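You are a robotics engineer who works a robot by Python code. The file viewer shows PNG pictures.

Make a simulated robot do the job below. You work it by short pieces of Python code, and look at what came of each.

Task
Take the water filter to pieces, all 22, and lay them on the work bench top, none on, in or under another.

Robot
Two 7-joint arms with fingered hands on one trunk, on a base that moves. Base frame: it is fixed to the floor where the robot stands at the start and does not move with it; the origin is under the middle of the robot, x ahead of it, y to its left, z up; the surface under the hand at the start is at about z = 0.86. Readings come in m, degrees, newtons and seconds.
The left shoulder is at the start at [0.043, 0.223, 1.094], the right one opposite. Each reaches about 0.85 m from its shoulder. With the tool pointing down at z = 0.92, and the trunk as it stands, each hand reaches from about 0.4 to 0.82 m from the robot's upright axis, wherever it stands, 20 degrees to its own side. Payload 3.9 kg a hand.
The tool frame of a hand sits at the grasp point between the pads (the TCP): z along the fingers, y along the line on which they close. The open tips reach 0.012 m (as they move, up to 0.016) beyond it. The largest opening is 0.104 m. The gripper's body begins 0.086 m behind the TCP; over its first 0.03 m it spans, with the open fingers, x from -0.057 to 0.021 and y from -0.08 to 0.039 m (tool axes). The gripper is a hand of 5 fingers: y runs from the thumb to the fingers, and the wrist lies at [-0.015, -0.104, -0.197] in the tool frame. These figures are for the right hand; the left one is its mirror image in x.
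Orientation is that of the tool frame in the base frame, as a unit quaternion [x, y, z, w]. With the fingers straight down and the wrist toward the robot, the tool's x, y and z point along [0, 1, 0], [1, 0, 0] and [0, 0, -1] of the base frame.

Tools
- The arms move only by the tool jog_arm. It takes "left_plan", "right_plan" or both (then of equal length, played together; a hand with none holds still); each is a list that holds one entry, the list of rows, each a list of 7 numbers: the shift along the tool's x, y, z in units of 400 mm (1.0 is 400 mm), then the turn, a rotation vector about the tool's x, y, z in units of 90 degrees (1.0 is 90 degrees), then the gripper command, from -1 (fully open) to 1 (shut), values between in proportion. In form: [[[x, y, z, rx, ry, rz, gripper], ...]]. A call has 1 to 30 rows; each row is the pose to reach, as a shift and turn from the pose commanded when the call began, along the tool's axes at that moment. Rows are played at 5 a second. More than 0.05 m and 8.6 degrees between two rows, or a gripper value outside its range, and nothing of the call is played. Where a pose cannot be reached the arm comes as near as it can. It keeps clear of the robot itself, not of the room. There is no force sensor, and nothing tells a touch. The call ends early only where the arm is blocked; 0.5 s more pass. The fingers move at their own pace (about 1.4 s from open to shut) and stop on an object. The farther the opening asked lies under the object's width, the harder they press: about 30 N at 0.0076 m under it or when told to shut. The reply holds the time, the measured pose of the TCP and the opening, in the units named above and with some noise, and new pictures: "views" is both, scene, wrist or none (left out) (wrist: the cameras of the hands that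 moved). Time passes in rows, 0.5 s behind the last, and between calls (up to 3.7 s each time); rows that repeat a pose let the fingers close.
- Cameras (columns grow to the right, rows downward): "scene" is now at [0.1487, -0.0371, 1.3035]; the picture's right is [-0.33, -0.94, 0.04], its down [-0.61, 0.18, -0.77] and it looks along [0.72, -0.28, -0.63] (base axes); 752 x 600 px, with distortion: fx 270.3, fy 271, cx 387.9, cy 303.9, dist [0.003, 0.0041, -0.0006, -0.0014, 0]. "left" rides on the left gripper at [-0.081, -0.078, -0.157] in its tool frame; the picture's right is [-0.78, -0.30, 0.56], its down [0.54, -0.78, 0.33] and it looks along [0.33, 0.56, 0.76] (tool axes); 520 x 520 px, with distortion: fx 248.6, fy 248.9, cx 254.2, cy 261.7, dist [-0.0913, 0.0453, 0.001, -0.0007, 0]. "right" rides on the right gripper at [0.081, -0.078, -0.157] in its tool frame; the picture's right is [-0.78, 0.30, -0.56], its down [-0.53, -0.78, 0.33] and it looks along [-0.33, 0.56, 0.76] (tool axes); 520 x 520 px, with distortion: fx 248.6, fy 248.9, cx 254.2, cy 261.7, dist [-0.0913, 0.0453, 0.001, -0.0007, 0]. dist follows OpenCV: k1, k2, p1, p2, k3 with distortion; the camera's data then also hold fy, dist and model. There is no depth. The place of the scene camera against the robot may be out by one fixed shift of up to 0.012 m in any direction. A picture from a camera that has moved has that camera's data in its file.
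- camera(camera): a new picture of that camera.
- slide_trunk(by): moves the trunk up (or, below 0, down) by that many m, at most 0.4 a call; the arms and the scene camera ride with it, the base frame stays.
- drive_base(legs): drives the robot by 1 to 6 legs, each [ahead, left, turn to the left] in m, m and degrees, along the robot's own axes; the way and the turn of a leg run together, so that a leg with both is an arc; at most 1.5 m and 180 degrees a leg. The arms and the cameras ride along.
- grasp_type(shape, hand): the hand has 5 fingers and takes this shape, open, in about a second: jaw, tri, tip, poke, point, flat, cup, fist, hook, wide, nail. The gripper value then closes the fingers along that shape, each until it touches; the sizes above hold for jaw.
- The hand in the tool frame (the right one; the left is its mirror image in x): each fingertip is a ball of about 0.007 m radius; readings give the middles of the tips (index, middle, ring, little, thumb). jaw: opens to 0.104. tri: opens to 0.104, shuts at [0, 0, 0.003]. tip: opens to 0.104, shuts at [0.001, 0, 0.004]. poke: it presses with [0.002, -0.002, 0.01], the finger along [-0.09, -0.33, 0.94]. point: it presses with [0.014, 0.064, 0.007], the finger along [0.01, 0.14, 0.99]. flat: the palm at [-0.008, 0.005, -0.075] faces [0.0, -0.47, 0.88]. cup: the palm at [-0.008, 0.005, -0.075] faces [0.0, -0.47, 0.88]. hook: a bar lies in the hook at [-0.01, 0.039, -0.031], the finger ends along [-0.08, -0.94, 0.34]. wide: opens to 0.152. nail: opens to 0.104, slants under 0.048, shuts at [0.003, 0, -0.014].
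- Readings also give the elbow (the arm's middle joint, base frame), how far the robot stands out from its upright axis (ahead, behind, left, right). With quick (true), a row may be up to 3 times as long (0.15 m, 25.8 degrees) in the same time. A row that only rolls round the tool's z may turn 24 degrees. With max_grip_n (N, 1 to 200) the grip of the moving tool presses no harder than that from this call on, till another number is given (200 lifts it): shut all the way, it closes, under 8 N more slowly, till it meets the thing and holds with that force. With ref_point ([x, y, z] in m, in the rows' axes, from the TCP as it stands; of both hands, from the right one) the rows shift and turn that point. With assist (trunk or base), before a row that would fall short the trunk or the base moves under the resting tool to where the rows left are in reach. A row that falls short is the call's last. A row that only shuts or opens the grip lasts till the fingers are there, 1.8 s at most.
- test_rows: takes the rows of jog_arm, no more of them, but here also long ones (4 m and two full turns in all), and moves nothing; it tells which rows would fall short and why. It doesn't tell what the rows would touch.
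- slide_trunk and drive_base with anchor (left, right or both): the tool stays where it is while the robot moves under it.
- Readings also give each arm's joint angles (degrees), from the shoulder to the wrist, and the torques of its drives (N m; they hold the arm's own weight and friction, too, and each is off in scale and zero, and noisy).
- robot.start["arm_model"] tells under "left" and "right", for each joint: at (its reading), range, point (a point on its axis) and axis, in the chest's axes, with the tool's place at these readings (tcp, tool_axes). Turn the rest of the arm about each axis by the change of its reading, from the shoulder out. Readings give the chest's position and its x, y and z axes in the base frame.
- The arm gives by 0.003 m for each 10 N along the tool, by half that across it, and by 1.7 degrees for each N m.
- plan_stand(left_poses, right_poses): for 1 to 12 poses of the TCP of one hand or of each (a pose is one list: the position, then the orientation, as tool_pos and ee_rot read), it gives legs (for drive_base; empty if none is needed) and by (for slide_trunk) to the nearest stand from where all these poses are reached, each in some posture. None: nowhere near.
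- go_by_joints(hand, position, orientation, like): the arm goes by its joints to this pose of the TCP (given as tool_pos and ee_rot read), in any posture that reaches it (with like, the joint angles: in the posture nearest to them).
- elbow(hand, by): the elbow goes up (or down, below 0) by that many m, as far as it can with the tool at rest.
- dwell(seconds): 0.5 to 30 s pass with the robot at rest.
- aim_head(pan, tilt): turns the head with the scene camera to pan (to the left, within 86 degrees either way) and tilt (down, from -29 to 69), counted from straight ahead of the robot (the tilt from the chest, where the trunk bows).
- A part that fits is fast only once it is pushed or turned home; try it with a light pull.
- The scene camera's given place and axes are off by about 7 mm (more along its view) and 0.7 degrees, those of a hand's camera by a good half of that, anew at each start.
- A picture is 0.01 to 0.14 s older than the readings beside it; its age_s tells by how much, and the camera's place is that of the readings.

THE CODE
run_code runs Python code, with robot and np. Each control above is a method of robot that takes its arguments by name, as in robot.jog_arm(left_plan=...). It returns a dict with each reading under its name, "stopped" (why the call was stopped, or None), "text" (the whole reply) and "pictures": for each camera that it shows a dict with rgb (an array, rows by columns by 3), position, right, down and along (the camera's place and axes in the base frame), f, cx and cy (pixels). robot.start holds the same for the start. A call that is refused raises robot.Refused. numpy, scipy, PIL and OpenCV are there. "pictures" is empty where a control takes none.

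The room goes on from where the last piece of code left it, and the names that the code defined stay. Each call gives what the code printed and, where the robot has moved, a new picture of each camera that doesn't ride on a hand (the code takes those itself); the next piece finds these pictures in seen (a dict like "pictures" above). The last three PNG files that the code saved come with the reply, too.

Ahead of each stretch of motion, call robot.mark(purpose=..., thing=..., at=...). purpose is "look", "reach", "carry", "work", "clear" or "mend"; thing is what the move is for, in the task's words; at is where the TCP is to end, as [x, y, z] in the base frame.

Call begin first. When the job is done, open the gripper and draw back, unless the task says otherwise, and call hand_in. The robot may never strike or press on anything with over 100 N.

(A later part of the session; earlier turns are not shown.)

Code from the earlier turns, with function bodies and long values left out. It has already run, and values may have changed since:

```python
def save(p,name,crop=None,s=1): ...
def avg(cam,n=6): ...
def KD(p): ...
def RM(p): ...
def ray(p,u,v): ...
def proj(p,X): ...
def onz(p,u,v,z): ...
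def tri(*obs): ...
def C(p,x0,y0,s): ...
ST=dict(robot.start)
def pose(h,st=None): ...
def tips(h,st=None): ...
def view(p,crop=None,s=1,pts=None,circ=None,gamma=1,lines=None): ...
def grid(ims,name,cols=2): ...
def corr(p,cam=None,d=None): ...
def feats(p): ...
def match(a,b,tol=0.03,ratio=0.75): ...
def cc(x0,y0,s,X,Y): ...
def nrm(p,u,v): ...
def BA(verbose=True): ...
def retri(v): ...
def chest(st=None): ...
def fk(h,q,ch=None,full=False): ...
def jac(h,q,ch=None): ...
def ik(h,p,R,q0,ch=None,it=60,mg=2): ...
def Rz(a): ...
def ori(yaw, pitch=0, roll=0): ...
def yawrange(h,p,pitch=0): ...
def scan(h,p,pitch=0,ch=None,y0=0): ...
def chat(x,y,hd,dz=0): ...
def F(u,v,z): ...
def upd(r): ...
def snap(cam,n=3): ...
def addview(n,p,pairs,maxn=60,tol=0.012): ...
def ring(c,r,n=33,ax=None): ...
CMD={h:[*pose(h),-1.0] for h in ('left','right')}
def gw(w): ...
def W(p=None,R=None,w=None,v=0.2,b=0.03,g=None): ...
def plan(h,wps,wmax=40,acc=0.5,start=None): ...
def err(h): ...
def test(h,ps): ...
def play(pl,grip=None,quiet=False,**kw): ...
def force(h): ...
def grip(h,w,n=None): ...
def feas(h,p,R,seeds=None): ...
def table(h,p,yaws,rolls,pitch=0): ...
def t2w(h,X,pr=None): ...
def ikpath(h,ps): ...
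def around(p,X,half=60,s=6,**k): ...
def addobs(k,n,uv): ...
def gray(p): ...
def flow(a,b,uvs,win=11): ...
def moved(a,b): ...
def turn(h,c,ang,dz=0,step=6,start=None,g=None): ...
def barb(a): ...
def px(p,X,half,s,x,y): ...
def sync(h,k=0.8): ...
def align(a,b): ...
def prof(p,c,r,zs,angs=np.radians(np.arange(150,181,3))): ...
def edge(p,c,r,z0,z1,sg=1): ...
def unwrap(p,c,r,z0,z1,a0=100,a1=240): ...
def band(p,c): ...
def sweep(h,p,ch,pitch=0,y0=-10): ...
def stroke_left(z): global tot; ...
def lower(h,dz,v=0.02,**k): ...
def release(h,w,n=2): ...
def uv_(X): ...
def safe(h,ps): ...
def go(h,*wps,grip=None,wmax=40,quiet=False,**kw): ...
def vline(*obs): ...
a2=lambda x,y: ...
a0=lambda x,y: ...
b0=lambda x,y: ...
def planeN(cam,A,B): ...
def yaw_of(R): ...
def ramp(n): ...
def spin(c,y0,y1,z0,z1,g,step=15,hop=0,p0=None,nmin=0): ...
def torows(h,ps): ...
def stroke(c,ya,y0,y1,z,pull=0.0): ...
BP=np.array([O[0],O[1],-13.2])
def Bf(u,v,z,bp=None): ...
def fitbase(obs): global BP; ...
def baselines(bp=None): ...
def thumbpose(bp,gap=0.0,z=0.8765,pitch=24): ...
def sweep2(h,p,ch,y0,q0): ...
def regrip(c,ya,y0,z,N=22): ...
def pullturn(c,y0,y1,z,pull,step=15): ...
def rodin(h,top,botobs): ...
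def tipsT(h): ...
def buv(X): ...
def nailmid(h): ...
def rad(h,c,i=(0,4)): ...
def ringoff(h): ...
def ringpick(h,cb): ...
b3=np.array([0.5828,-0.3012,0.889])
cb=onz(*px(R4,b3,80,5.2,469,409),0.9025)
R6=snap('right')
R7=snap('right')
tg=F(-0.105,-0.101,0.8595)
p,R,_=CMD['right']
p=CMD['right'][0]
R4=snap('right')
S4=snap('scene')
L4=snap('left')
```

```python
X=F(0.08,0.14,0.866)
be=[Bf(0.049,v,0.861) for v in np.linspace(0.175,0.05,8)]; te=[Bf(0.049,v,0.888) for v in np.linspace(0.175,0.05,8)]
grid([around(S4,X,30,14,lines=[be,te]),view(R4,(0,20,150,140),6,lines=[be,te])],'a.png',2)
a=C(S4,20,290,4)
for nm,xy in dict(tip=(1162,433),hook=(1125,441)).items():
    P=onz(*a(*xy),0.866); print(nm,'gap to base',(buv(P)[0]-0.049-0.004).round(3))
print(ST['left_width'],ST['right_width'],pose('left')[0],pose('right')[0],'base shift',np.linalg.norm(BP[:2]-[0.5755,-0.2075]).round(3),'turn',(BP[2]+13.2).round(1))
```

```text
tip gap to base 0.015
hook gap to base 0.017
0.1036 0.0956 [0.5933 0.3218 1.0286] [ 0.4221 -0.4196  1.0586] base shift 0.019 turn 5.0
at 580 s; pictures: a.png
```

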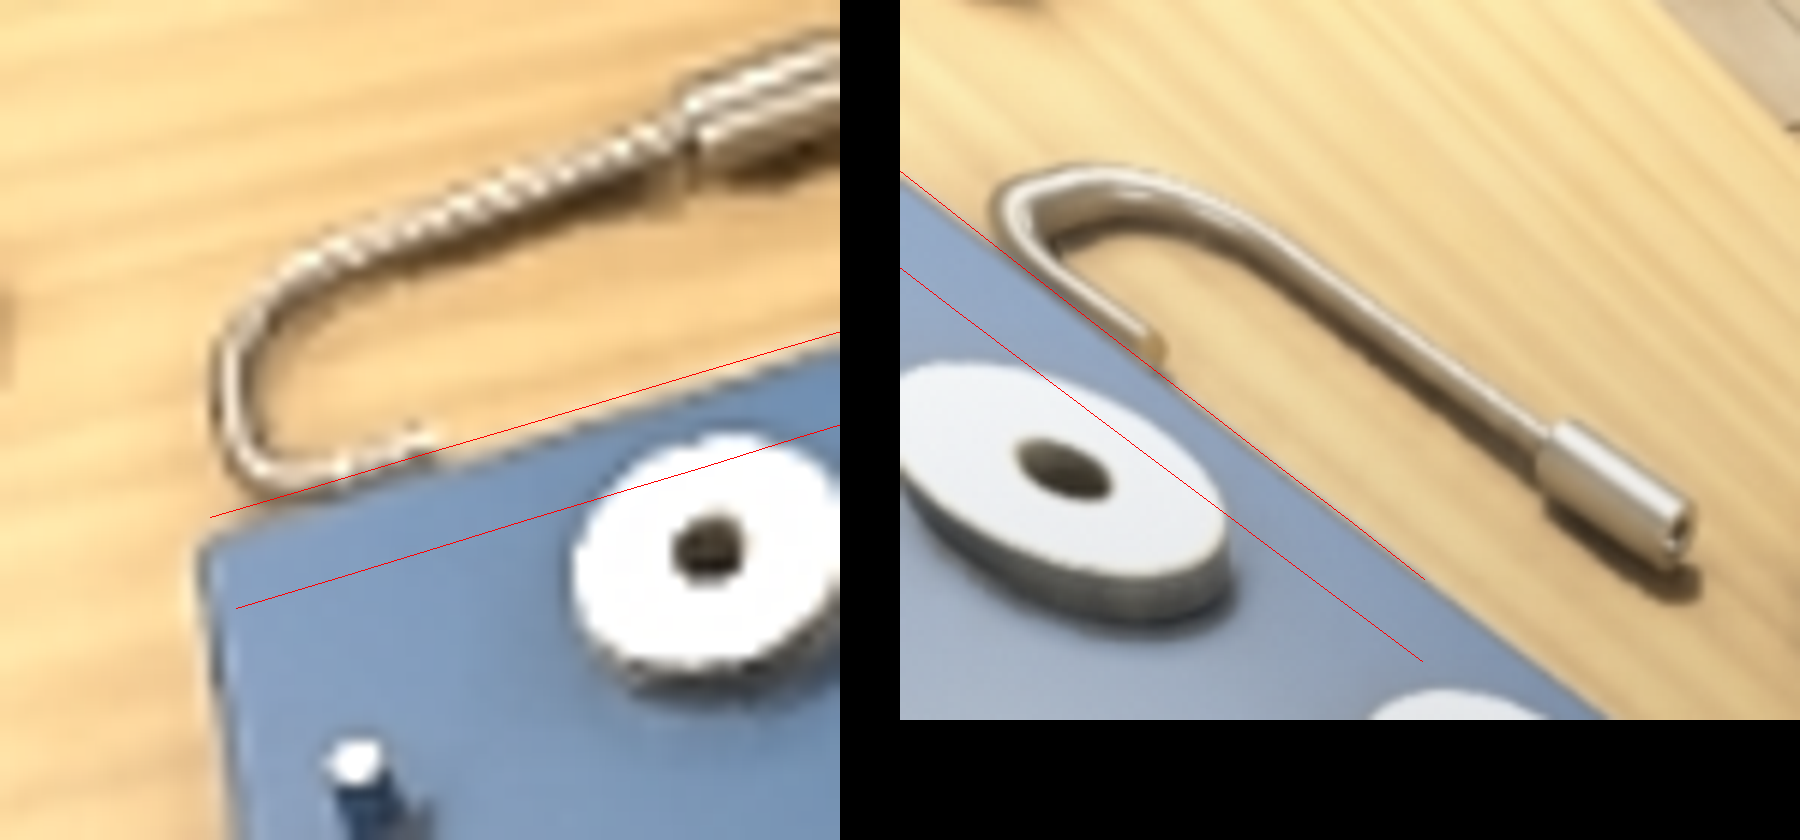

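Request:
hand_in()

```text
Handed in.
```

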